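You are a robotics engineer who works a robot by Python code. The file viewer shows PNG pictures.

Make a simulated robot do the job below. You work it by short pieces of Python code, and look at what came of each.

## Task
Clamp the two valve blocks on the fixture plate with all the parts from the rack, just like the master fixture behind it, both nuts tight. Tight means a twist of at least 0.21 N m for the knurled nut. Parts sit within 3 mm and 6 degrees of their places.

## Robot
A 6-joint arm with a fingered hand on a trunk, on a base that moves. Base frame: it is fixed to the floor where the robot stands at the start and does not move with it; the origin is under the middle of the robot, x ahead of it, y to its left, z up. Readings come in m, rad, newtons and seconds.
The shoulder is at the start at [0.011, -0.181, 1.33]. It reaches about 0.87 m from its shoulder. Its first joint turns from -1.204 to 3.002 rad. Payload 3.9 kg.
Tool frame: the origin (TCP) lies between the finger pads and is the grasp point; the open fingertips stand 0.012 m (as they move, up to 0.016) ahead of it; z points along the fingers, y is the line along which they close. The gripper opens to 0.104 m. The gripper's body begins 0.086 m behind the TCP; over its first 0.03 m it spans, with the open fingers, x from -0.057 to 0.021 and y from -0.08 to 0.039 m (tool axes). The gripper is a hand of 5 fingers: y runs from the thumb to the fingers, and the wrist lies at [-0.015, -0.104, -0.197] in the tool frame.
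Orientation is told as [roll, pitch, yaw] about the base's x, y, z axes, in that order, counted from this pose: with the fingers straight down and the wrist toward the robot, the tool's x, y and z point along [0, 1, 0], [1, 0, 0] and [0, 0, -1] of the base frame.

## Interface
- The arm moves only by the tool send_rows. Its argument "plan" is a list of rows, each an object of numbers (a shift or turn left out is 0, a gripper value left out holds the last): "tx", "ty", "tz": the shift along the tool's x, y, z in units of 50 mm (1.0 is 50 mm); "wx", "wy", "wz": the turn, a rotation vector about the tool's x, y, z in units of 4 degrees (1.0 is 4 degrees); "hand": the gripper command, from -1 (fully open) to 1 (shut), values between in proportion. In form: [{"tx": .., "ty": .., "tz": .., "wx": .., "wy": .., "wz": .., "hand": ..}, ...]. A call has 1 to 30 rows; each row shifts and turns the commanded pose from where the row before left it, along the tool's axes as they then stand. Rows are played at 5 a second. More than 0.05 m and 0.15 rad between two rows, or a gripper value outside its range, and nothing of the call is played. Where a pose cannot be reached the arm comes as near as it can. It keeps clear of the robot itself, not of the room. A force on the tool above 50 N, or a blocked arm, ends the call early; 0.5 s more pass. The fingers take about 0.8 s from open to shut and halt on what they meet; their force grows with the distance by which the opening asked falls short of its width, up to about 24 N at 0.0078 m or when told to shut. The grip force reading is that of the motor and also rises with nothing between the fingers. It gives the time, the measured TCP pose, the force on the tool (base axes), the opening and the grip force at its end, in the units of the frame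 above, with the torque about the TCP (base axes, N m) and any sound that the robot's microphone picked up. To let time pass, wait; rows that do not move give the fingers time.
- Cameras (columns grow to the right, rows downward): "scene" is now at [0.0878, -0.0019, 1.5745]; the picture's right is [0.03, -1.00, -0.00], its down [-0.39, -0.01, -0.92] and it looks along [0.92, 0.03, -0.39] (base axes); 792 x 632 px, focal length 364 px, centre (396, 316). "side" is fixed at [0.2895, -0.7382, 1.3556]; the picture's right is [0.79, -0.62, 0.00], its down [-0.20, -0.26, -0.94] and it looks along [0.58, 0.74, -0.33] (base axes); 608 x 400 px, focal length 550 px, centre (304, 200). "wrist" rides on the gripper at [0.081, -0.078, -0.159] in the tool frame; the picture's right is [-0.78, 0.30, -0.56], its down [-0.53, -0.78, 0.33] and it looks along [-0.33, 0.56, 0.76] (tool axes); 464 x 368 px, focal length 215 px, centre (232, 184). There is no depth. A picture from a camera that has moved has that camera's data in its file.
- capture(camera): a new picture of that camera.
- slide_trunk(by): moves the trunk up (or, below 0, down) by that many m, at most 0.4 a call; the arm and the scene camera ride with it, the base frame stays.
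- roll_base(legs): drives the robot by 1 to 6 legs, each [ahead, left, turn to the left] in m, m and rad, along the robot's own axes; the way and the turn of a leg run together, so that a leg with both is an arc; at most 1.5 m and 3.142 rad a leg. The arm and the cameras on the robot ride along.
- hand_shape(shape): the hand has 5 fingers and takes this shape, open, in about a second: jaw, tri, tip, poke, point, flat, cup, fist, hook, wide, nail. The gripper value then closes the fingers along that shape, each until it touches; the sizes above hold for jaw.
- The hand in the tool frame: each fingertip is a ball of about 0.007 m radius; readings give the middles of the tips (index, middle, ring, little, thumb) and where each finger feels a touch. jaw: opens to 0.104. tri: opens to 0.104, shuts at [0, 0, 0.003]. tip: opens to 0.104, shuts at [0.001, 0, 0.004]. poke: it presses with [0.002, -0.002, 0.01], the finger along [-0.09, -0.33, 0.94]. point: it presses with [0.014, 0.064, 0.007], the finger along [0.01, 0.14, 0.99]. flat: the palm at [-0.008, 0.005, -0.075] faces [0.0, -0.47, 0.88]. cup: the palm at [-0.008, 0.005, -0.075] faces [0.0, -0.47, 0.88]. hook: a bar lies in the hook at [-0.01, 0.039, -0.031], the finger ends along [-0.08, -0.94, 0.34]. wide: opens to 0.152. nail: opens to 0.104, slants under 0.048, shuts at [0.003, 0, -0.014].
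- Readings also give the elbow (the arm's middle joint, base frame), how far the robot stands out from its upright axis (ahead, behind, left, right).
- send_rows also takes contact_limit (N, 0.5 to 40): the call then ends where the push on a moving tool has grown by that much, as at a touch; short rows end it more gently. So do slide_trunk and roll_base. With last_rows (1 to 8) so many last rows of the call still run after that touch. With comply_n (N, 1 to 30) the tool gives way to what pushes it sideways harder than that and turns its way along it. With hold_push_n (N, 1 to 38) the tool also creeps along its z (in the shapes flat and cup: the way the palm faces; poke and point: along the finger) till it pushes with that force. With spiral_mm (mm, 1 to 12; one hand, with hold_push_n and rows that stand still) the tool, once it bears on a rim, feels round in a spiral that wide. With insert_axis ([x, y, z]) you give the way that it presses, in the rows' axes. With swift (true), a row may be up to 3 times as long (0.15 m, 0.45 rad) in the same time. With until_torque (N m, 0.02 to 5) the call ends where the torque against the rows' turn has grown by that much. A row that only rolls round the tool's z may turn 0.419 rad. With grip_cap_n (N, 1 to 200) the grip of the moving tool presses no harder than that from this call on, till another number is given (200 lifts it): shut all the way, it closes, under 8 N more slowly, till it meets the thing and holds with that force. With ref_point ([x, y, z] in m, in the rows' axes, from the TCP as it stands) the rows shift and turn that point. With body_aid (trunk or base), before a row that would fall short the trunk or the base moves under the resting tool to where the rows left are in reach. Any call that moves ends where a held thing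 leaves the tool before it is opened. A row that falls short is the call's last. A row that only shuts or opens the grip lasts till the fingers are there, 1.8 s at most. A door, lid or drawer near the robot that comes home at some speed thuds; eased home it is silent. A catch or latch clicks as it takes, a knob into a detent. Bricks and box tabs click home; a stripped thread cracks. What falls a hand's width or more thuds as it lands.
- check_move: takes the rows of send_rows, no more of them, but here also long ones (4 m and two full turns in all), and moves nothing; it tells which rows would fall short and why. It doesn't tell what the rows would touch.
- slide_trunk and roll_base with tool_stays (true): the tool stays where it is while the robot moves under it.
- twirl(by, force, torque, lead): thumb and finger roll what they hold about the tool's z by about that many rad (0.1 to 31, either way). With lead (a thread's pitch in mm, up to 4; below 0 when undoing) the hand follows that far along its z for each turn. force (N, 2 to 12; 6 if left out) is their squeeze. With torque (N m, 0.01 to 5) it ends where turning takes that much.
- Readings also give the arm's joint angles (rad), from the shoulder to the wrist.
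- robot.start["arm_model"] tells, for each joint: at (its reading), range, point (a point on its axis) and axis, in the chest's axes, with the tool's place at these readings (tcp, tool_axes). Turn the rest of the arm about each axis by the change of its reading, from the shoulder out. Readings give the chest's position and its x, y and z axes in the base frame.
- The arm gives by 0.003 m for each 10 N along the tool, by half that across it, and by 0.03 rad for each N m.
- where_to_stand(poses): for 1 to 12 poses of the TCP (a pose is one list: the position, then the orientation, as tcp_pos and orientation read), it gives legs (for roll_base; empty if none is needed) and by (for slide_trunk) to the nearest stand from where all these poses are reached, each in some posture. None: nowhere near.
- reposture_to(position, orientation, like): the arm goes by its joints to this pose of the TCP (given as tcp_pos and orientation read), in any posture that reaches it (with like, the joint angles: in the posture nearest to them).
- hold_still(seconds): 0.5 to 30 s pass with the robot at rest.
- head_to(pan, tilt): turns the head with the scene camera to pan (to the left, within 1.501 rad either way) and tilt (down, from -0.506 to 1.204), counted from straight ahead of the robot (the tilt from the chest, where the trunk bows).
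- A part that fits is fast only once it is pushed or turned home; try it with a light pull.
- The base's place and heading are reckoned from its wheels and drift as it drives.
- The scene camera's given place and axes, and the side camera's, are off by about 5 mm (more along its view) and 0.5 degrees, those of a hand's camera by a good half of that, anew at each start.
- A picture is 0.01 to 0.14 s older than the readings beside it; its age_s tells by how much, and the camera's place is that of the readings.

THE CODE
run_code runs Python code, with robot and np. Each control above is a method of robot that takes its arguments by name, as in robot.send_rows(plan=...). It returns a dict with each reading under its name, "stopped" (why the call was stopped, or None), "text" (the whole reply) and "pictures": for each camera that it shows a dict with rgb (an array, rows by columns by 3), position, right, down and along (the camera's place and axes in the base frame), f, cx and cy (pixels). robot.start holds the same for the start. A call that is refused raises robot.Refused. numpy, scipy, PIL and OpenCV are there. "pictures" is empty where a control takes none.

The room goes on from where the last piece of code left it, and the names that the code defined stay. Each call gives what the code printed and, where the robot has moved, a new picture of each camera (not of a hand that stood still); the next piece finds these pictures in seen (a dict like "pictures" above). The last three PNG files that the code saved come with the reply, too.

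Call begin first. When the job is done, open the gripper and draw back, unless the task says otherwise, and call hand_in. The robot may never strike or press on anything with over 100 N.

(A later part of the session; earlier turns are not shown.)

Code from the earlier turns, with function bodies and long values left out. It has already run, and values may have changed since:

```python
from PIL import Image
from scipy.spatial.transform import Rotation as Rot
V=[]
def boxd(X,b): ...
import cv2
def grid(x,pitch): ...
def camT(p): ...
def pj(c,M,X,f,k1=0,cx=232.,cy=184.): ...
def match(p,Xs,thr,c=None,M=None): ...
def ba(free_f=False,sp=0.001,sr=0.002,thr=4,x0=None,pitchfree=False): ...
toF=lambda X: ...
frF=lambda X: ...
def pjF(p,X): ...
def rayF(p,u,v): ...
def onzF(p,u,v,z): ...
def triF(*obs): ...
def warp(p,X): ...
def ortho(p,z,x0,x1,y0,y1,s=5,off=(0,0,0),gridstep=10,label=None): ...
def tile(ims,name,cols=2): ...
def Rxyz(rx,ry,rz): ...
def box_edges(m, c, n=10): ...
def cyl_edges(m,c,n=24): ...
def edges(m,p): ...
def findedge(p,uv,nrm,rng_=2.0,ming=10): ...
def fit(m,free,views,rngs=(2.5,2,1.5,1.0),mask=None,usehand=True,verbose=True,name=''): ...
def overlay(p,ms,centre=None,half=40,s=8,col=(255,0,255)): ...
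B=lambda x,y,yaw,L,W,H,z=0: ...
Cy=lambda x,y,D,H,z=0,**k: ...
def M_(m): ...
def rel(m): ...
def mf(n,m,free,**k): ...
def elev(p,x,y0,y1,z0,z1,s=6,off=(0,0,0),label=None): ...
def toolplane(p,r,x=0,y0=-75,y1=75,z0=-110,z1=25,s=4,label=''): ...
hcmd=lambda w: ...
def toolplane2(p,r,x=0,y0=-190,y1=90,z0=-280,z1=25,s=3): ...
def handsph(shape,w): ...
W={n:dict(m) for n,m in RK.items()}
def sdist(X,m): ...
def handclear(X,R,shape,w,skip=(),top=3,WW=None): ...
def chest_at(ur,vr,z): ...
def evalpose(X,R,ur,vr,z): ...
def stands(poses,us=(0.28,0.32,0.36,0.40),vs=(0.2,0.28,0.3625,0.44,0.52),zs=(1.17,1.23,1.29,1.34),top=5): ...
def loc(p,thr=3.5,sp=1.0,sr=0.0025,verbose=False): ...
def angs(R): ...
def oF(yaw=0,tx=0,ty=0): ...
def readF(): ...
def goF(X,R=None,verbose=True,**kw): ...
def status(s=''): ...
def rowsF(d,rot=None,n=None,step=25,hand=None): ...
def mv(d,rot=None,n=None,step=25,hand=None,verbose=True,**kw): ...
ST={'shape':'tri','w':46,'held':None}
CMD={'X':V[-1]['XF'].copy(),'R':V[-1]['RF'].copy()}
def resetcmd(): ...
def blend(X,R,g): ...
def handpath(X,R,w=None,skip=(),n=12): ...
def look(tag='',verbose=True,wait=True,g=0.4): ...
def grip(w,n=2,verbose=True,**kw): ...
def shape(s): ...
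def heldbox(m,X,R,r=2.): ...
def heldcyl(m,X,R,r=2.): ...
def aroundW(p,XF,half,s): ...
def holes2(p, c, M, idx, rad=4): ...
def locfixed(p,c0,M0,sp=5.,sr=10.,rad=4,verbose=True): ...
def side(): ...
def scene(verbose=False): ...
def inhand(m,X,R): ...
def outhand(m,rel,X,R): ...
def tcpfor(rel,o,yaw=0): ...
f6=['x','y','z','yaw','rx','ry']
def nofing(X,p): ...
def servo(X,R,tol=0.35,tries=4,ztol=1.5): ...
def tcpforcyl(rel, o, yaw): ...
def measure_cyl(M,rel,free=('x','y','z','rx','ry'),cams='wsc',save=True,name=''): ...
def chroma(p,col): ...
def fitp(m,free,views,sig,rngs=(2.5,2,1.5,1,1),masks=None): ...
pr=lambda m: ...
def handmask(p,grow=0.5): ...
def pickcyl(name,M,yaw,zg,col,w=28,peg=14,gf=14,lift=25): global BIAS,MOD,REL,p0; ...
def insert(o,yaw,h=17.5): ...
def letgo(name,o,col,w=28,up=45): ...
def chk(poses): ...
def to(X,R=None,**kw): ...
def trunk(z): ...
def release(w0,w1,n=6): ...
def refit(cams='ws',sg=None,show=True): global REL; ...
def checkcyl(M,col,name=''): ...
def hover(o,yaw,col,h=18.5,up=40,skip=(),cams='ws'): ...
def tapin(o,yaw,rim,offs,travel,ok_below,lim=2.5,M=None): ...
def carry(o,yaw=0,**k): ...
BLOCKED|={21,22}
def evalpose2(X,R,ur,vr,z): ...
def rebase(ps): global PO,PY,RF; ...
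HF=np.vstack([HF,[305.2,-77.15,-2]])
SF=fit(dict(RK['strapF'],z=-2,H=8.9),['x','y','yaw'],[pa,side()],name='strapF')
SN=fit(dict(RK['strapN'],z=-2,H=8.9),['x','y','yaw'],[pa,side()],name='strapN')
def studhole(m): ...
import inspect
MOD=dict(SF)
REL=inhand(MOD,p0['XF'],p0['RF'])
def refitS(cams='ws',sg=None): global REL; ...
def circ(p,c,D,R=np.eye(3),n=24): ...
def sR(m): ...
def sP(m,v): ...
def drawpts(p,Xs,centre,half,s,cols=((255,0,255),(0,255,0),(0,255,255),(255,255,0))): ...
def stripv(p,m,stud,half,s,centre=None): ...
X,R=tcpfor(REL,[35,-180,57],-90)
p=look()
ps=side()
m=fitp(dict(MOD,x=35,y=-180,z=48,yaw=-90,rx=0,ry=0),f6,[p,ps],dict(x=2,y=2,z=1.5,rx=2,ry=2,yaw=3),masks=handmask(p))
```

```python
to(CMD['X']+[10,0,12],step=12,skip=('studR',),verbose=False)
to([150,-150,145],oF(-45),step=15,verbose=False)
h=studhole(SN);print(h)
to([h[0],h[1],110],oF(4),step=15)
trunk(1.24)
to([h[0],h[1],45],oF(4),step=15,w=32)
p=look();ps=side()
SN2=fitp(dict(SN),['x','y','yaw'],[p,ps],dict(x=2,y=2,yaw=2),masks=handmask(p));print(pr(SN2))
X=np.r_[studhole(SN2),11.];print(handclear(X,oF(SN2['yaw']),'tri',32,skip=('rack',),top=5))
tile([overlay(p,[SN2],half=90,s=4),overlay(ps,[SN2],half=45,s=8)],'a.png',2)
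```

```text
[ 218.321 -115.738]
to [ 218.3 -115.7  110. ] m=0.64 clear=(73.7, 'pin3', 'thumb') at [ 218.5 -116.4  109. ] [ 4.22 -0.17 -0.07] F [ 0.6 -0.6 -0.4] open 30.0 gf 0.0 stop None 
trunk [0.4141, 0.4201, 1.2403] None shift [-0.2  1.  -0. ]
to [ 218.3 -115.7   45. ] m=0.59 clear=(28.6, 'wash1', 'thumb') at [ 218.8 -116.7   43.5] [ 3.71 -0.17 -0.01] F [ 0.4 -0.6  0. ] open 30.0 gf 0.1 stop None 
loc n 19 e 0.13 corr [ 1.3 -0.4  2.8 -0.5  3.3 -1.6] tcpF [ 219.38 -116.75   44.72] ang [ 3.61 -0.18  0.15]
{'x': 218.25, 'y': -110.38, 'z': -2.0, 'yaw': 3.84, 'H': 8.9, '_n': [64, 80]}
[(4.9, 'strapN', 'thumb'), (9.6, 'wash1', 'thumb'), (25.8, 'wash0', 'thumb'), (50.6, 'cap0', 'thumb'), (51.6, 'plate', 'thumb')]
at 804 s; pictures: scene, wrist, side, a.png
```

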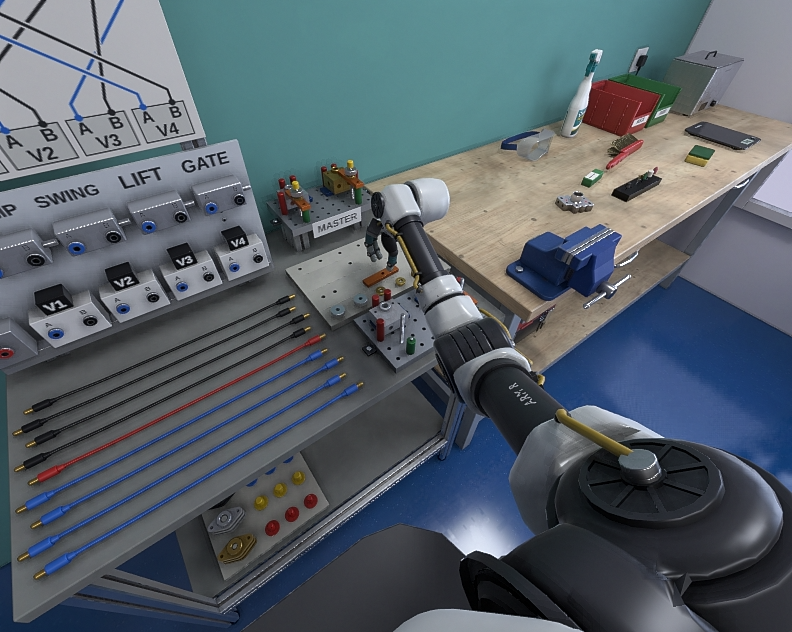

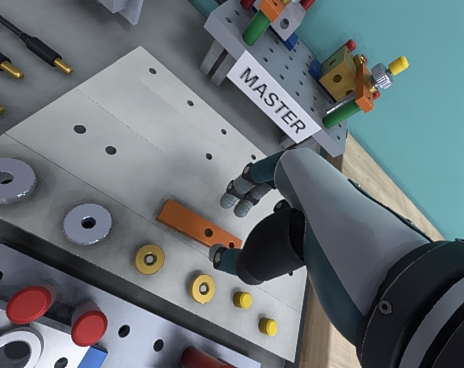

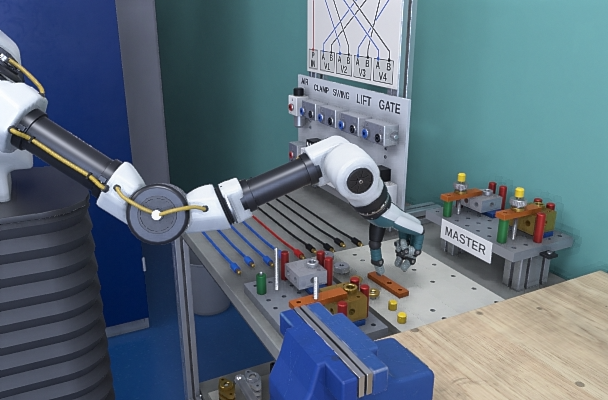

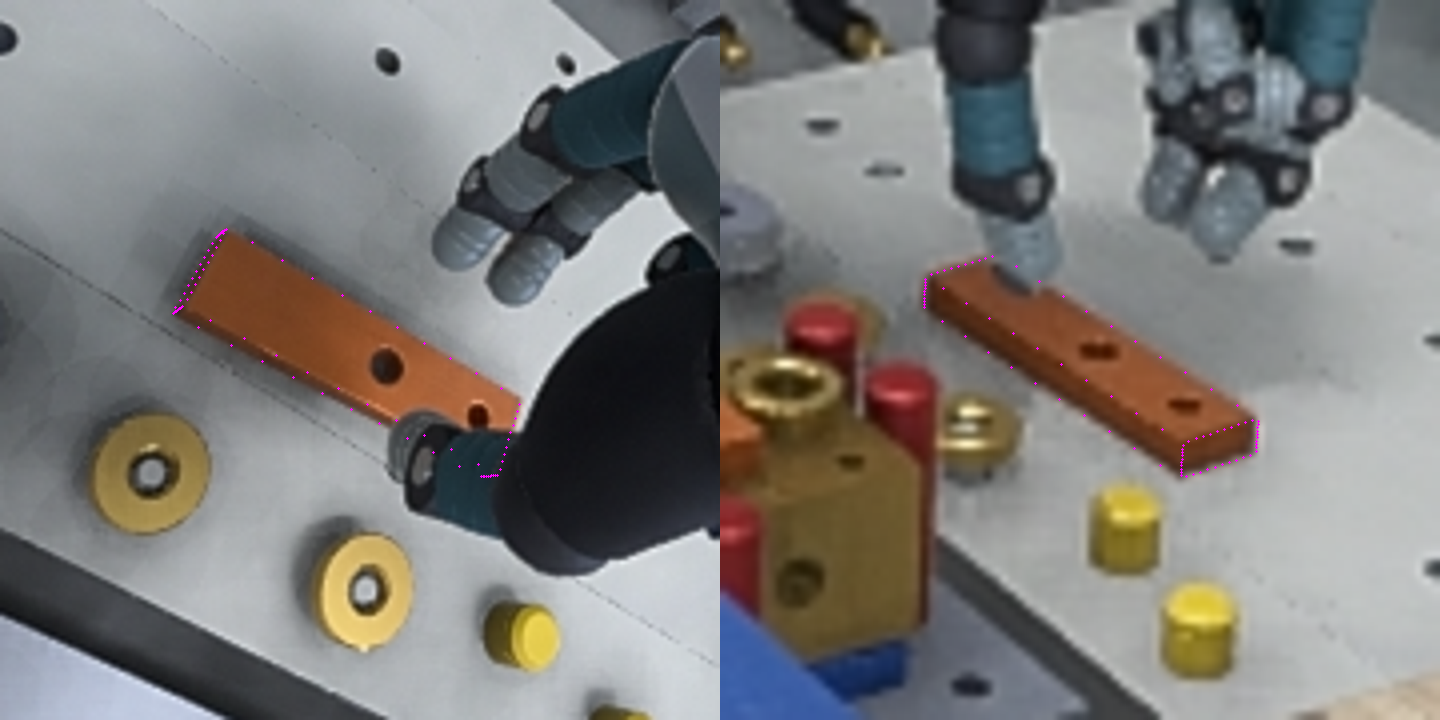

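```python
R=oF(SN2['yaw']);X=np.r_[studhole(SN2)+[0.8,0],16.]
to(X,R,step=8,skip=('rack','strapN'));servo(X,R,tol=0.5)
r=to([X[0],X[1],10.7],R,chk=False,step=1.5,contact_limit=4);print(r['touch'])
r=grip(0,n=3,grip_cap_n=14);print(r['touch'])
p0=look(g=0);ps=side()
m=fitp(dict(SN2),f6,[p0,ps],dict(x=2,y=2,z=.7,rx=2,ry=3,yaw=2),masks=handmask(p0));print(pr(m))
MOD=dict(SF);MOD.update(x=m['x'],y=m['y'],yaw=m['yaw'],z=-2)
REL=inhand(MOD,p0['XF'],p0['RF']);print(REL[0])
assert r['opening']>0.012
r=to(CMD['X']+[0,0,7],chk=False,step=1.5,contact_limit=10);print(r['touch'])
m=refitS()
```

```text
to [ 219.4 -115.4   16. ] m=0.73 clear=(11.4, 'wash1', 'thumb') at [ 220.1 -116.8   16.1] [ 3.71 -0.17 -0.01] F [0.1 0.3 1. ] open 30.0 gf 0.1 stop None 
servo 2 err [-0.35 -0.05 -0.52] n 18 cmd-X [-0.16 -0.09 -0.28]
to [ 219.4 -115.4   10.7] m=False clear=None at [ 220.6 -114.7   11.8] [ 3.71  0.12 -0.05] F [ 0.3 -0.7  2.8] open 30.0 gf 0.0 stop None 
[[0.0134, 0.0239, 0.0122], [-0.0125, 0.0221, 0.0126], None, None, [0.0036, -0.0272, 0.0125]]
grip at [ 220.3 -114.7   11.8] [3.71 0.11 0.06] F [-0.8 -0.   3.5] open 15.1 gf 14.4 stop None 
   tips [[9.6, 14.6, 3.9], [-9.3, 14.1, 3.6], [0.2, -17.0, 3.4]]
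[[0.0087, 0.0099, 0.0042], [-0.0094, 0.0098, 0.0039], None, None, [0.0012, -0.0143, 0.0045]]
loc n 13 e 0.09 corr [ 0.3  0.5  2.2 -0.2  3.1 -1.2] tcpF [ 219.67 -115.02   12.47] ang [ 3.68 -0.01  0.37]
{'x': 217.74, 'y': -110.62, 'z': -1.17, 'yaw': 3.49, 'rx': -0.12, 'ry': -0.81, 'H': 8.9, '_n': [54, 69]}
[ 4.5127 -1.5453 14.4808]
to [ 219.4 -115.4   17.7] m=False clear=None at [ 218.  -113.9   15.9] [ 3.54 -0.01  0.17] F [-0.2 -0.  -1.5] open 14.7 gf 14.0 stop None 
[[0.0076, 0.0089, 0.0039], [-0.0088, 0.0104, 0.0045], None, None, [-0.0003, -0.0118, 0.0026]]
 pred {'x': 217.09, 'y': -110.91, 'z': 2.94, 'yaw': 3.53, 'rx': -0.01, 'ry': -0.01, 'H': 8.9} 
 fit  {'x': 217.01, 'y': -111.01, 'z': 3.65, 'yaw': 3.85, 'rx': -0.27, 'ry': -0.86, 'H': 8.9, '_n': [47, 68]} gf 13.8 n 18
at 812 s; pictures: scene, wrist, side, a.png
```

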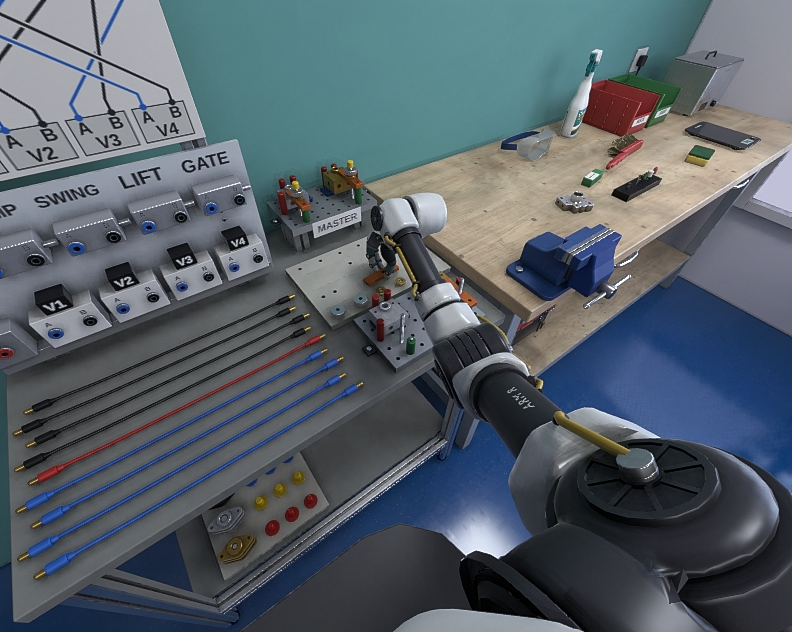

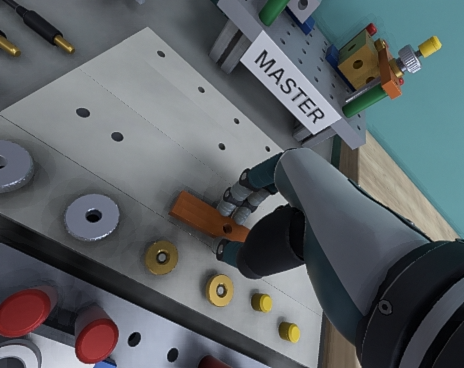

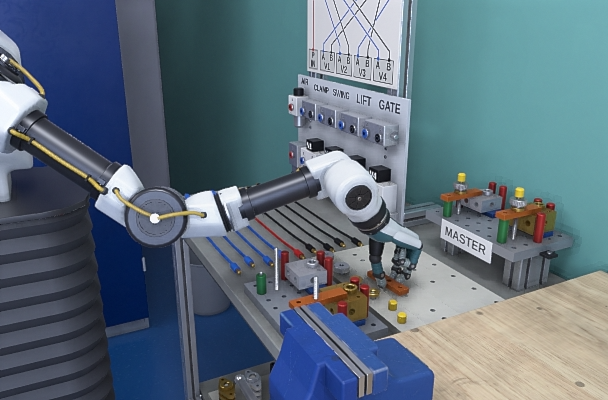

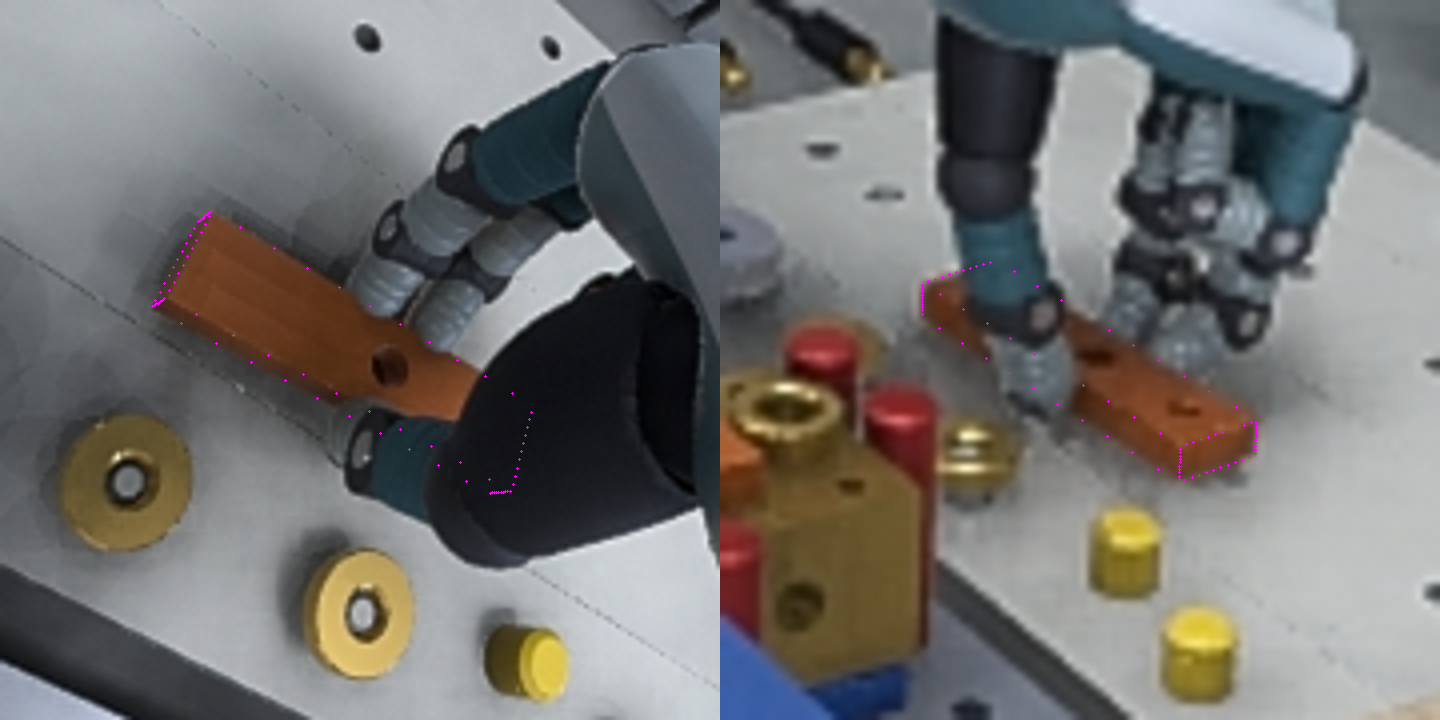

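```python
p=V[-1];ST['held']=heldbox(m,p['XF'],p['RF']);del W['strapN']
W['studR']['H']=94;W['studL']['H']=82.5
to(CMD['X']+[0,0,30],step=6,skip=('rack',),verbose=False)
to([215,-110,135],step=12,verbose=False)
trunk(1.345)
m=refitS()
to([140,-70,135],oF(-45),step=12)
X,R=tcpfor(REL,[35,-30,100],-90);print(X,angs(R))
to(X+[25,0,8],R,step=12)
to(X,R,step=8)
m=refitS('ws');print('hole',sP(m,[0,-5,0]),'heel',sP(m,[0,-35,0]))
p=V[-1];ps=side()
tile([stripv(p,m,W['studL'],60,6),stripv(ps,m,W['studL'],45,8)],'a.png',2)
```

```text
trunk [0.406, 0.421, 1.3425] None shift [-0.3  1.  -1. ]
 pred {'x': 212.88, 'y': -105.11, 'z': 121.1, 'yaw': 3.71, 'rx': -0.42, 'ry': -1.33, 'H': 8.9} 
 fit  {'x': 212.91, 'y': -105.05, 'z': 121.66, 'yaw': 2.76, 'rx': -0.49, 'ry': 0.6, 'H': 8.9, '_n': [45, 77]} gf 13.9 n 19
to [140. -70. 135.] m=0.49 clear=(66.6, 'pin1', 'held') at [139.5 -70.3 136.8] [-45.22   0.28  -0.2 ] F [ 1.  -0.7 -0.4] open 14.7 gf 14.3 stop None 
[ 30.4718 -31.499  113.2055] [-89.19  -0.71  -0.35]
to [ 55.5 -31.5 121.2] m=0.14 clear=(24.7, 'studL', 'held') at [ 55.9 -31.2 120.9] [-89.22  -0.57  -0.29] F [-0.2  0.3 -1.4] open 14.7 gf 13.7 stop None 
to [ 30.5 -31.5 113.2] m=0.13 clear=(17.0, 'studL', 'held') at [ 31.8 -31.3 111. ] [-89.11  -0.45  -0.24] F [0.2 0.5 0.1] open 14.7 gf 13.8 stop None 
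 pred {'x': 35.57, 'y': -29.53, 'z': 100.08, 'yaw': -90.15, 'rx': -0.1, 'ry': 0.39, 'H': 8.9} 
 fit  {'x': 35.33, 'y': -29.97, 'z': 98.89, 'yaw': -90.05, 'rx': 0.58, 'ry': 1.39, 'H': 8.9, '_n': [53, 81]} gf 14.0 n 5
hole [ 30.3257 -29.9685  98.8357] heel [  0.3272 -29.9358  98.5337]
at 827 s; pictures: scene, wrist, side, a.png
```

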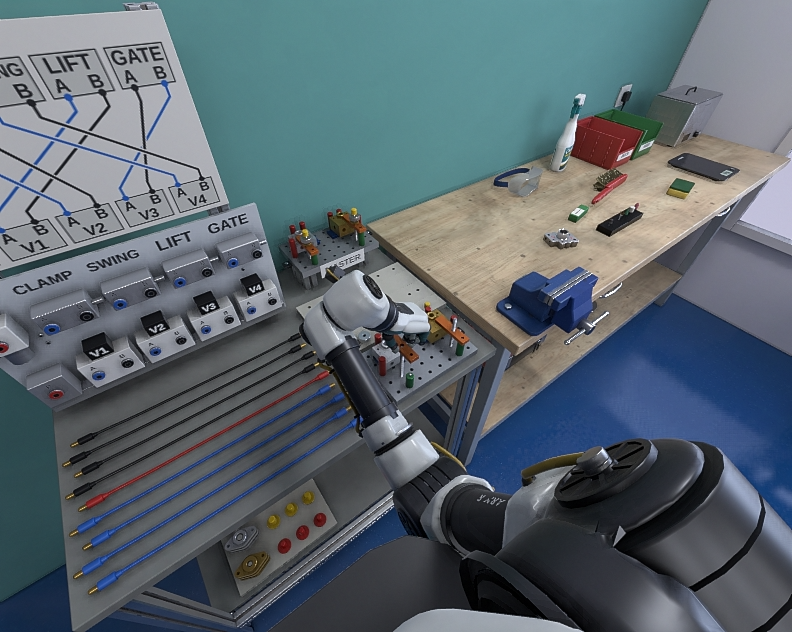

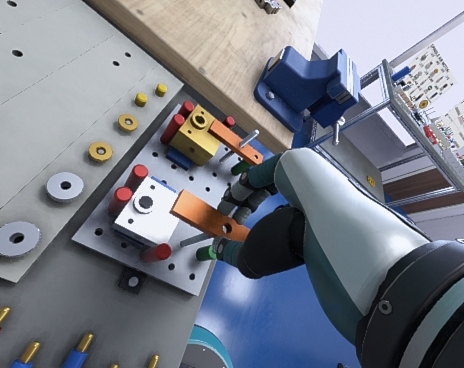

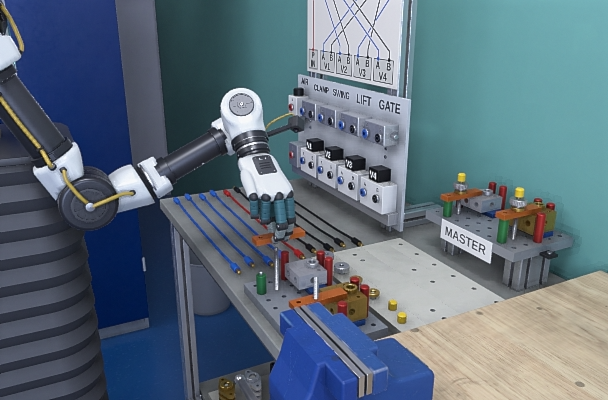

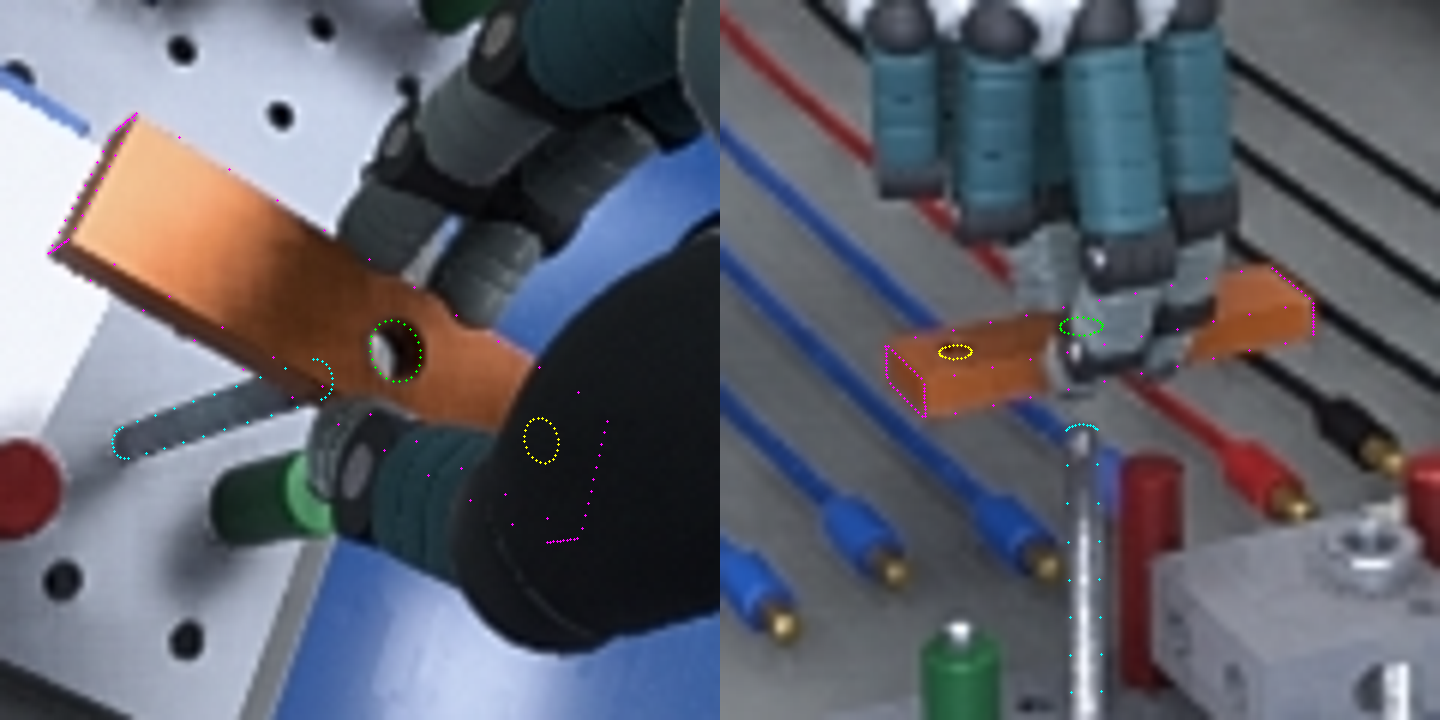

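```python
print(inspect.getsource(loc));print(BLOCKED,len(HF))
p=look(g=0)
im=cv2.resize(p['rgb'],None,fx=3,fy=3,interpolation=cv2.INTER_CUBIC)
for i,h in enumerate(HF if not isinstance(HF,dict) else HF.values()):
    u,v=pjF(p,np.array(h,float)[:3])*3
    if 0<u<1392 and 0<v<1104: cv2.circle(im,(int(u),int(v)),2,(255,0,255) if i not in BLOCKED else (0,255,0),-1);cv2.putText(im,str(i),(int(u)+5,int(v)-5),0,0.4,(255,0,0),1)
Image.fromarray(im).save('a.png')
```

```text
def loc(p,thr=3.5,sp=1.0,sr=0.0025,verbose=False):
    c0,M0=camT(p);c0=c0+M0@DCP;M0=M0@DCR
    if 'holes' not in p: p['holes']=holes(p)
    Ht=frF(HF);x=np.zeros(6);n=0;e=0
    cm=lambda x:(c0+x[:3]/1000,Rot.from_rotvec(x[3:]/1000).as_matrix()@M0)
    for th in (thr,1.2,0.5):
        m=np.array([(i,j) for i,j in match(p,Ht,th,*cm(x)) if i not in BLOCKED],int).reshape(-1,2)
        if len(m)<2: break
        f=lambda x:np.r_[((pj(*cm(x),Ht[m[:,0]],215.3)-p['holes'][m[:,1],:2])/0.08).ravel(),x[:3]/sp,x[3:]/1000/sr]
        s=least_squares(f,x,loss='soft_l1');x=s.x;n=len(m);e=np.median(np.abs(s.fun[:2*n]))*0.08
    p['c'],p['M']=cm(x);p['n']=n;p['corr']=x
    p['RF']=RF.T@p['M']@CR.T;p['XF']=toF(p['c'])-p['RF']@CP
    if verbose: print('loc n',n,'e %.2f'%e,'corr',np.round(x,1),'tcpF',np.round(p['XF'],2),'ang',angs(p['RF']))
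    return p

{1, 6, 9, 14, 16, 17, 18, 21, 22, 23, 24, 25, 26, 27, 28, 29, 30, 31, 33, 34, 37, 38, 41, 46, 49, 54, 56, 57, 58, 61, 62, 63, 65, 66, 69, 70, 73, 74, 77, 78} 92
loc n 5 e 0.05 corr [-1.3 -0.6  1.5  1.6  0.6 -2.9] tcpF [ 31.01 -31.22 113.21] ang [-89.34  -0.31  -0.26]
at 827 s; pictures: scene, wrist, side, a.png
```

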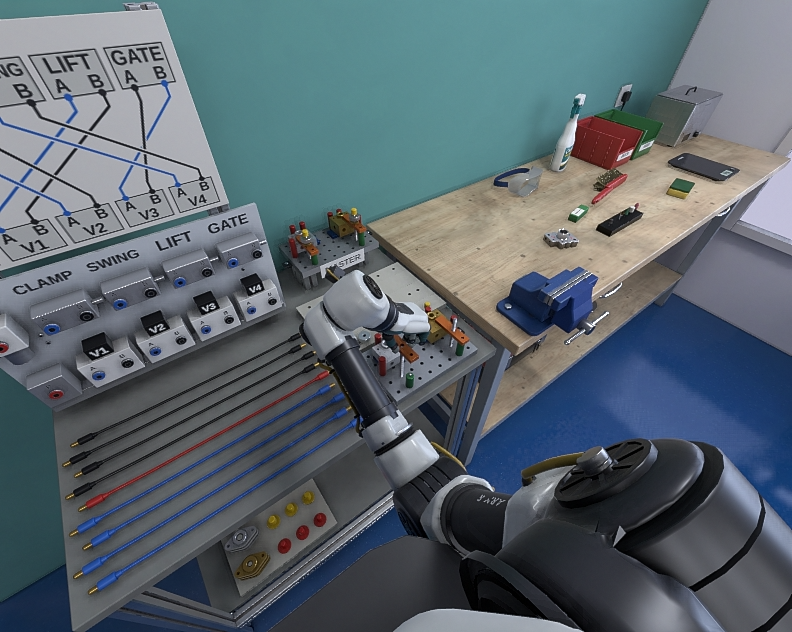

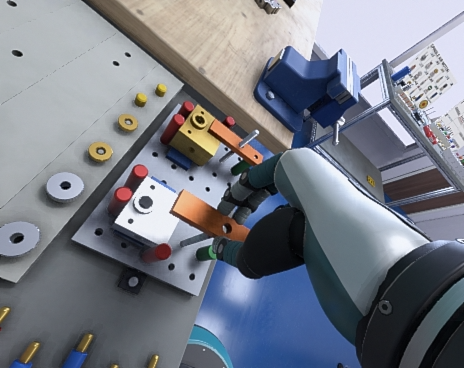

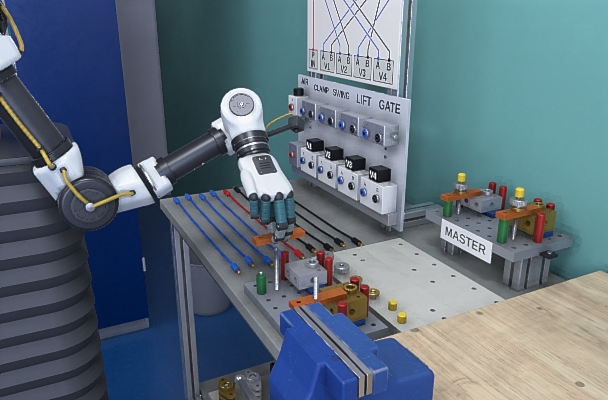

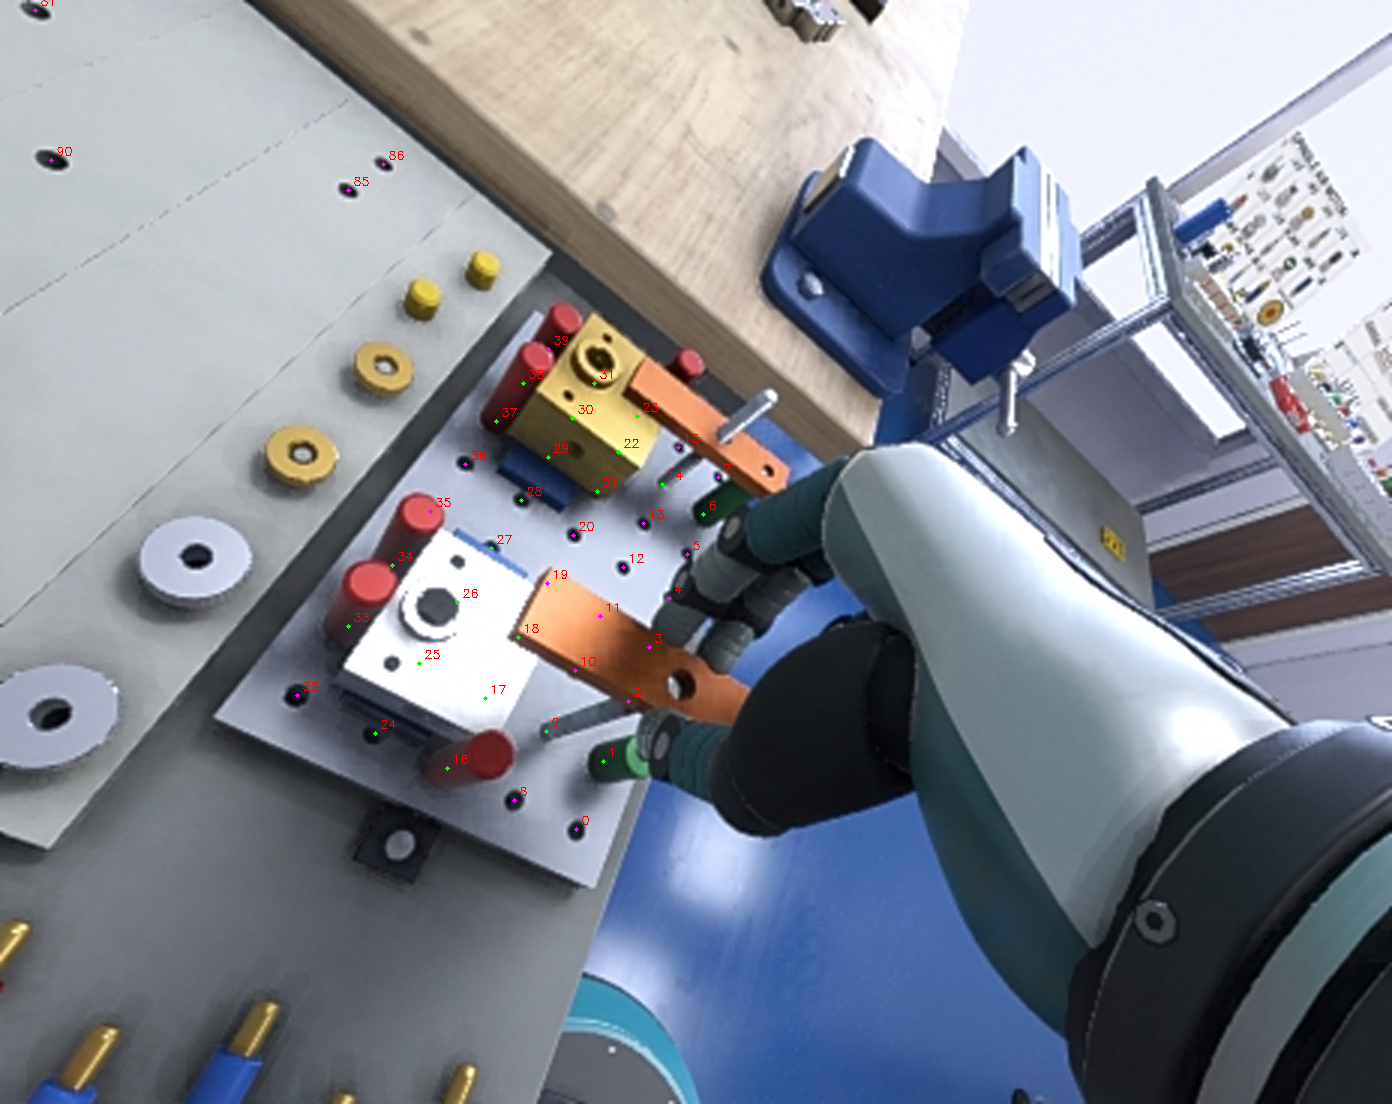

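```python
X,R=tcpfor(REL,[35,-30,87],-90);print(X,angs(R))
to(X,R,step=5,skip=('studL',))
p=servo(X,R,tol=0.3)
m=refitS('ws');h=sP(m,[0,-5,0]);print('hole',h,'heel',sP(m,[0,-35,0]))
assert np.hypot(h[0]-30,h[1]+30)<0.9
r=to(CMD['X']+[(30-h[0])*.6,(-30-h[1])*.6,-17],chk=False,step=1.2,contact_limit=2)
m=refitS('ws');print('hole',sP(m,[0,-5,0]),'heel',sP(m,[0,-35,0]))
p=V[-1];ps=side()
tile([stripv(p,m,W['studL'],60,6),stripv(ps,m,W['studL'],45,8)],'a.png',2)
```

```text
[ 30.8761 -30.7857 101.4606] [-89.28  -1.71   0.33]
to [ 30.9 -30.8 101.5] m=0.13 clear=(34.9, 'pin2', 'held') at [ 28.9 -29.7 100.9] [-89.17  -1.55   0.15] F [-0.   1.1 -0.3] open 14.7 gf 14.3 stop None 
servo 3 err [-0.13 -0.93 -0.36] n 7 cmd-X [ 0.21 -0.06 -0.16]
 pred {'x': 35.35, 'y': -30.76, 'z': 87.09, 'yaw': -90.04, 'rx': 0.18, 'ry': -0.19, 'H': 8.9} 
 fit  {'x': 35.16, 'y': -30.14, 'z': 87.56, 'yaw': -89.33, 'rx': -0.2, 'ry': -1.54, 'H': 8.9, '_n': [56, 81]} gf 14.0 n 6
hole [ 30.1584 -30.1973  87.5826] heel [  0.1606 -30.5445  87.6894]
to [ 31.  -30.7  84.3] m=False clear=None at [ 30.5 -31.5  83.8] [-89.11  -2.01   0.2 ] F [-0.8  1.2 -1. ] open 13.1 gf 13.8 stop None 
 pred {'x': 34.29, 'y': -30.65, 'z': 71.15, 'yaw': -89.33, 'rx': -0.24, 'ry': -1.56, 'H': 8.9} 
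 fit  {'x': 34.45, 'y': -30.52, 'z': 71.35, 'yaw': -89.19, 'rx': 0.18, 'ry': -1.11, 'H': 8.9, '_n': [56, 79]} gf 13.8 n 5
hole [ 29.4524 -30.5906  71.3306] heel [ -0.5445 -31.0178  71.2348]
at 837 s; pictures: scene, wrist, side, a.png
```

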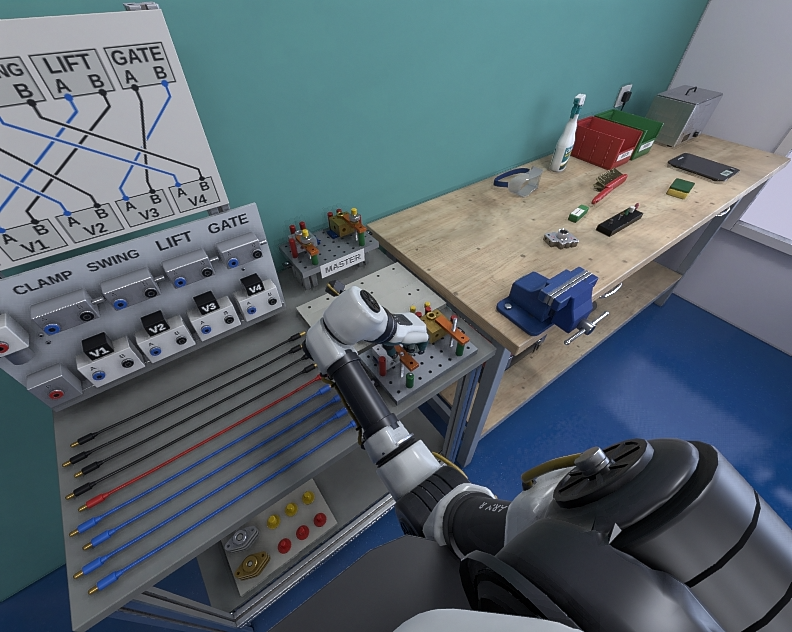

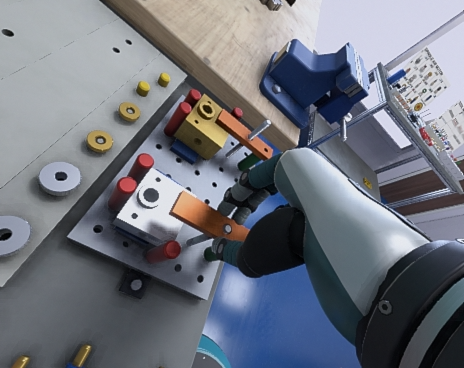

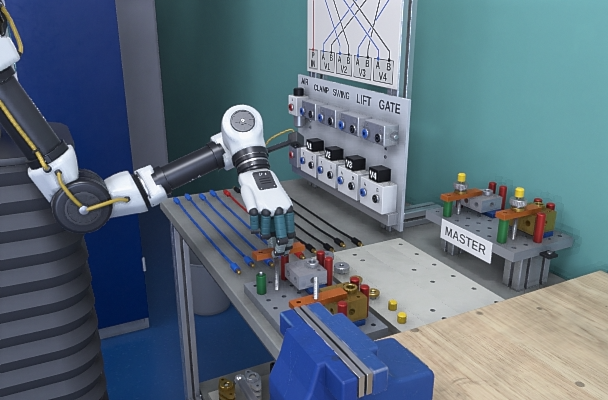

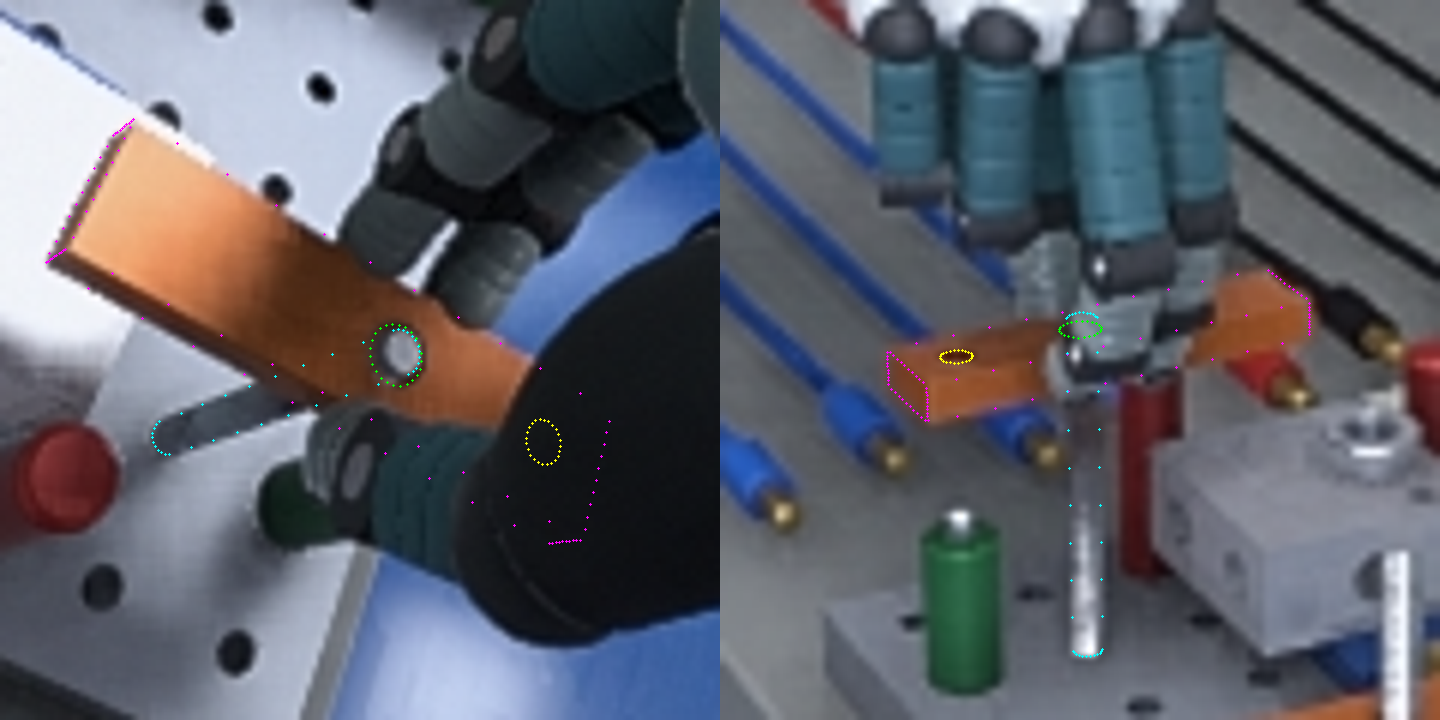

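```python
X,R=tcpfor(REL,[35,-30,45],-90);R=Rot.from_rotvec(0.6*Rot.from_matrix(R@CMD['R'].T).as_rotvec()).as_matrix()@CMD['R'];X=np.array([35,-30,45])-R@REL[0]
print(X,angs(R),handclear(X-[0,0,9],R,'tri',30,top=5))
r=to(X,R,chk=False,step=1.8,contact_limit=3)
m=refitS('ws');print('hole',sP(m,[0,-5,0]),'heel',sP(m,[0,-35,0]))
p=V[-1];ps=side()
tile([stripv(p,m,W['studL'],60,6),stripv(ps,m,W['studL'],45,8)],'a.png',2)
```

```text
[ 30.8993 -31.6274  58.7801] [-89.77  -1.21   0.36] [(9.9, 'studL', 'thumb'), (12.6, 'alu', 'index'), (13.7, 'pin2', 'thumb'), (17.4, 'gL', 'middle'), (38.8, 'plate', 'thumb')]
to [ 30.9 -31.6  58.8] m=False clear=None at [ 30.8 -31.3  59.3] [-89.57  -1.55  -0.01] F [-0.1  1.  -0.2] open 13.0 gf 14.0 stop None 
 pred {'x': 34.9, 'y': -30.87, 'z': 45.63, 'yaw': -89.65, 'rx': 0.43, 'ry': -0.68, 'H': 8.9} 
 fit  {'x': 34.93, 'y': -30.2, 'z': 45.98, 'yaw': -90.59, 'rx': -0.46, 'ry': -0.27, 'H': 8.9, '_n': [53, 73]} gf 14.5 n 6
hole [ 29.9307 -30.1509  46.0216] heel [ -0.0667 -29.8418  46.2639]
at 841 s; pictures: scene, wrist, side, a.png
```

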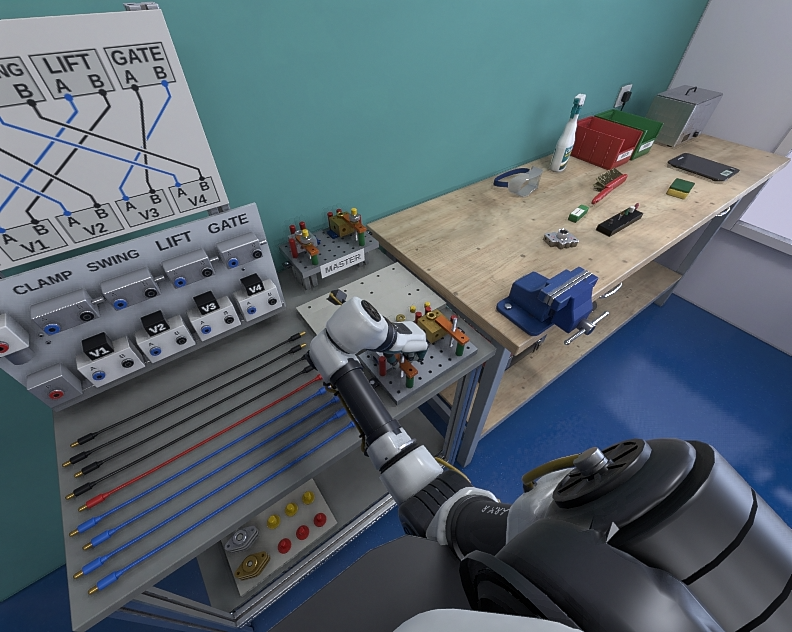

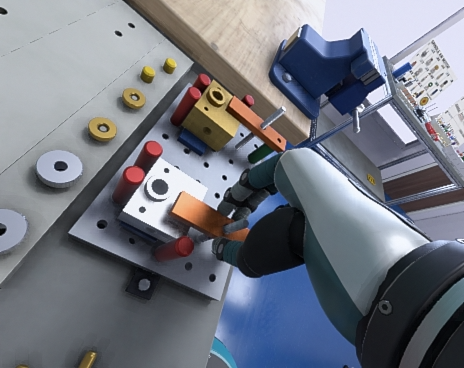

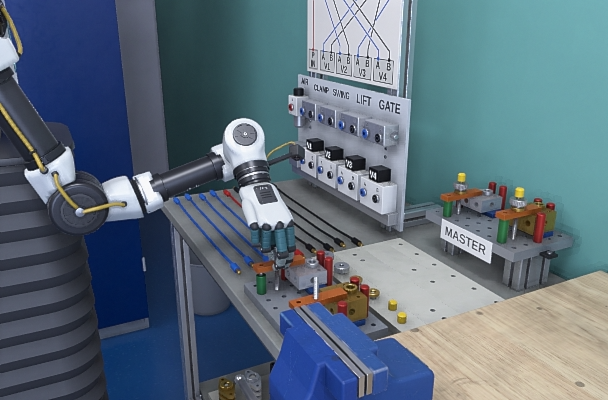

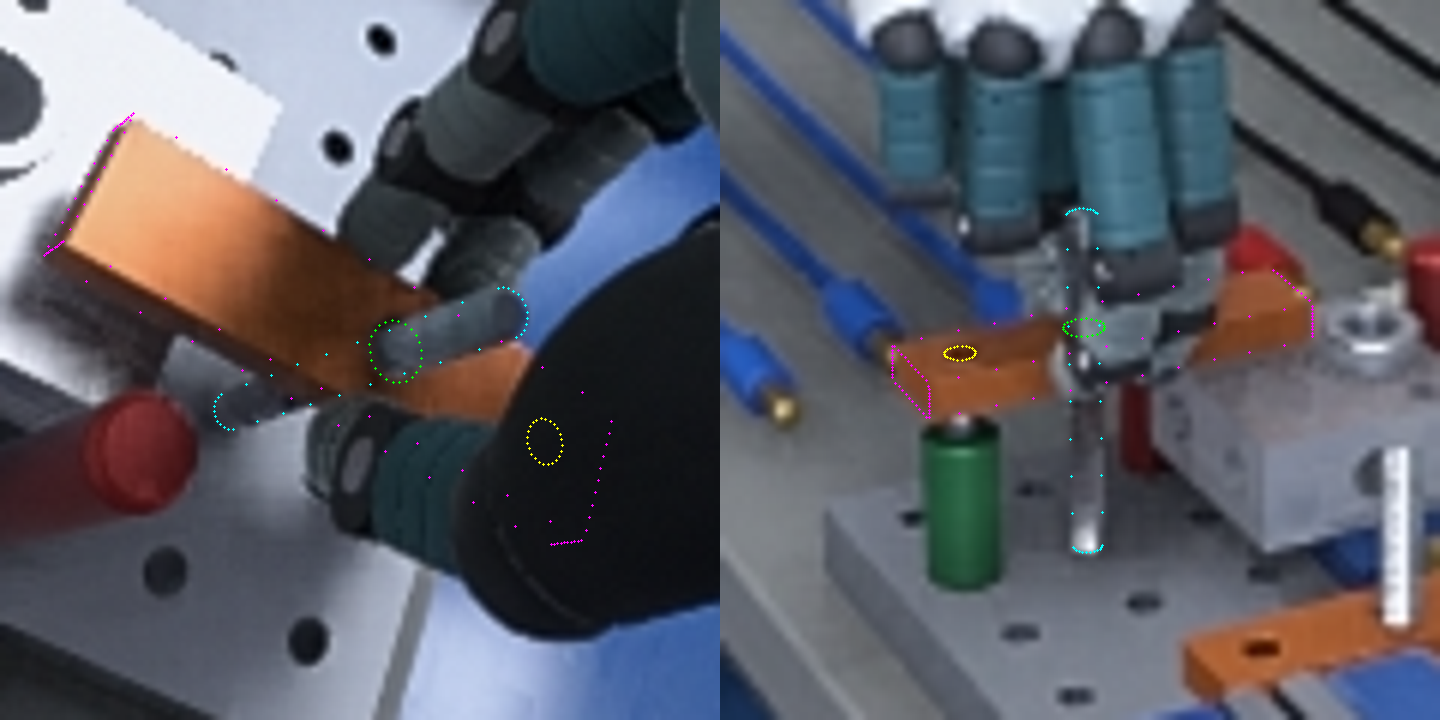

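```python
r=to(CMD['X']+[0,0,-13],chk=False,step=1.2,contact_limit=2.5)
m=refitS('ws');print('hole',sP(m,[0,-5,0]),'heel',sP(m,[0,-35,0]),'toe',sP(m,[0,47,0]))
assert sP(m,[0,-35,0])[2]<38.2
p=V[-1];CMD['X'],CMD['R']=p['XF'].copy(),p['RF'].copy()
r=to(CMD['X']+[0,0,-1.0],chk=False,n=1,tail=2)
release(15,32)
r=to(CMD['X']+[0,0,62],chk=False,step=6,contact_limit=5)
p=look();ps=side()
m=fitp(dict(MOD,x=35,y=-30,z=36,yaw=-90,rx=0,ry=0),f6,[p,ps],dict(x=2,y=2,z=1.5,rx=2,ry=2,yaw=3),masks=handmask(p));print(pr(m),sP(m,[0,-5,0]),sP(m,[0,-35,0]))
W['strapL']=B(35,-30,-90,22,94,9,36)
tile([stripv(p,m,W['studL'],60,6),stripv(ps,m,W['studL'],45,8)],'a.png',2)
```

```text
to [ 30.9 -31.6  45.9] m=False clear=None at [ 31.5 -32.   49.2] [-89.68  -1.2    0.22] F [-0.2 -0.2 -0.2] open 13.1 gf 14.2 stop stopped in row 10: the force on the tool changed by as much as was asked; the commanded pose now lies on the row's line, as far along as the tool got 
 pred {'x': 34.97, 'y': -29.59, 'z': 36.66, 'yaw': -90.58, 'rx': -0.66, 'ry': -0.11, 'H': 8.9} 
 fit  {'x': 35.56, 'y': -30.36, 'z': 36.83, 'yaw': -89.74, 'rx': -0.11, 'ry': 1.87, 'H': 8.9, '_n': [50, 75]} gf 13.9 n 5
hole [ 30.5569 -30.3805  36.8351] heel [  0.5573 -30.5197  36.8926] toe [ 82.5563 -30.139   36.7353]
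to [ 30.8 -31.8  49.1] m=False clear=None at [ 31.4 -31.9  49. ] [-89.57  -1.32   0.22] F [-0.1  0.2  0.7] open 13.1 gf 14.2 stop None 
release at [ 31.1 -31.7  49.3] [-89.57  -1.32   0.22] F [-0.1  0.2  0.1] open 31.3 gf 0.1 stop None 
to [ 30.9 -31.9 111.1] m=False clear=None at [ 32.1 -33.1 109.6] [-89.57  -1.32   0.22] F [ 0.2 -0.1 -0.5] open 31.3 gf 0.0 stop None 
loc n 8 e 0.05 corr [-0.2 -0.9  0.8  0.7 -0.2 -1.5] tcpF [ 31.02 -32.65 111.27] ang [-89.78  -1.18   0.11]
{'x': 35.25, 'y': -30.56, 'z': 36.83, 'yaw': -89.49, 'rx': 0.03, 'ry': 2.2, 'H': 8.9, '_n': [62, 88]} [ 30.2518 -30.6006  36.8225] [  0.253  -30.8664  36.8057]
at 851 s; pictures: scene, wrist, side, a.png
```

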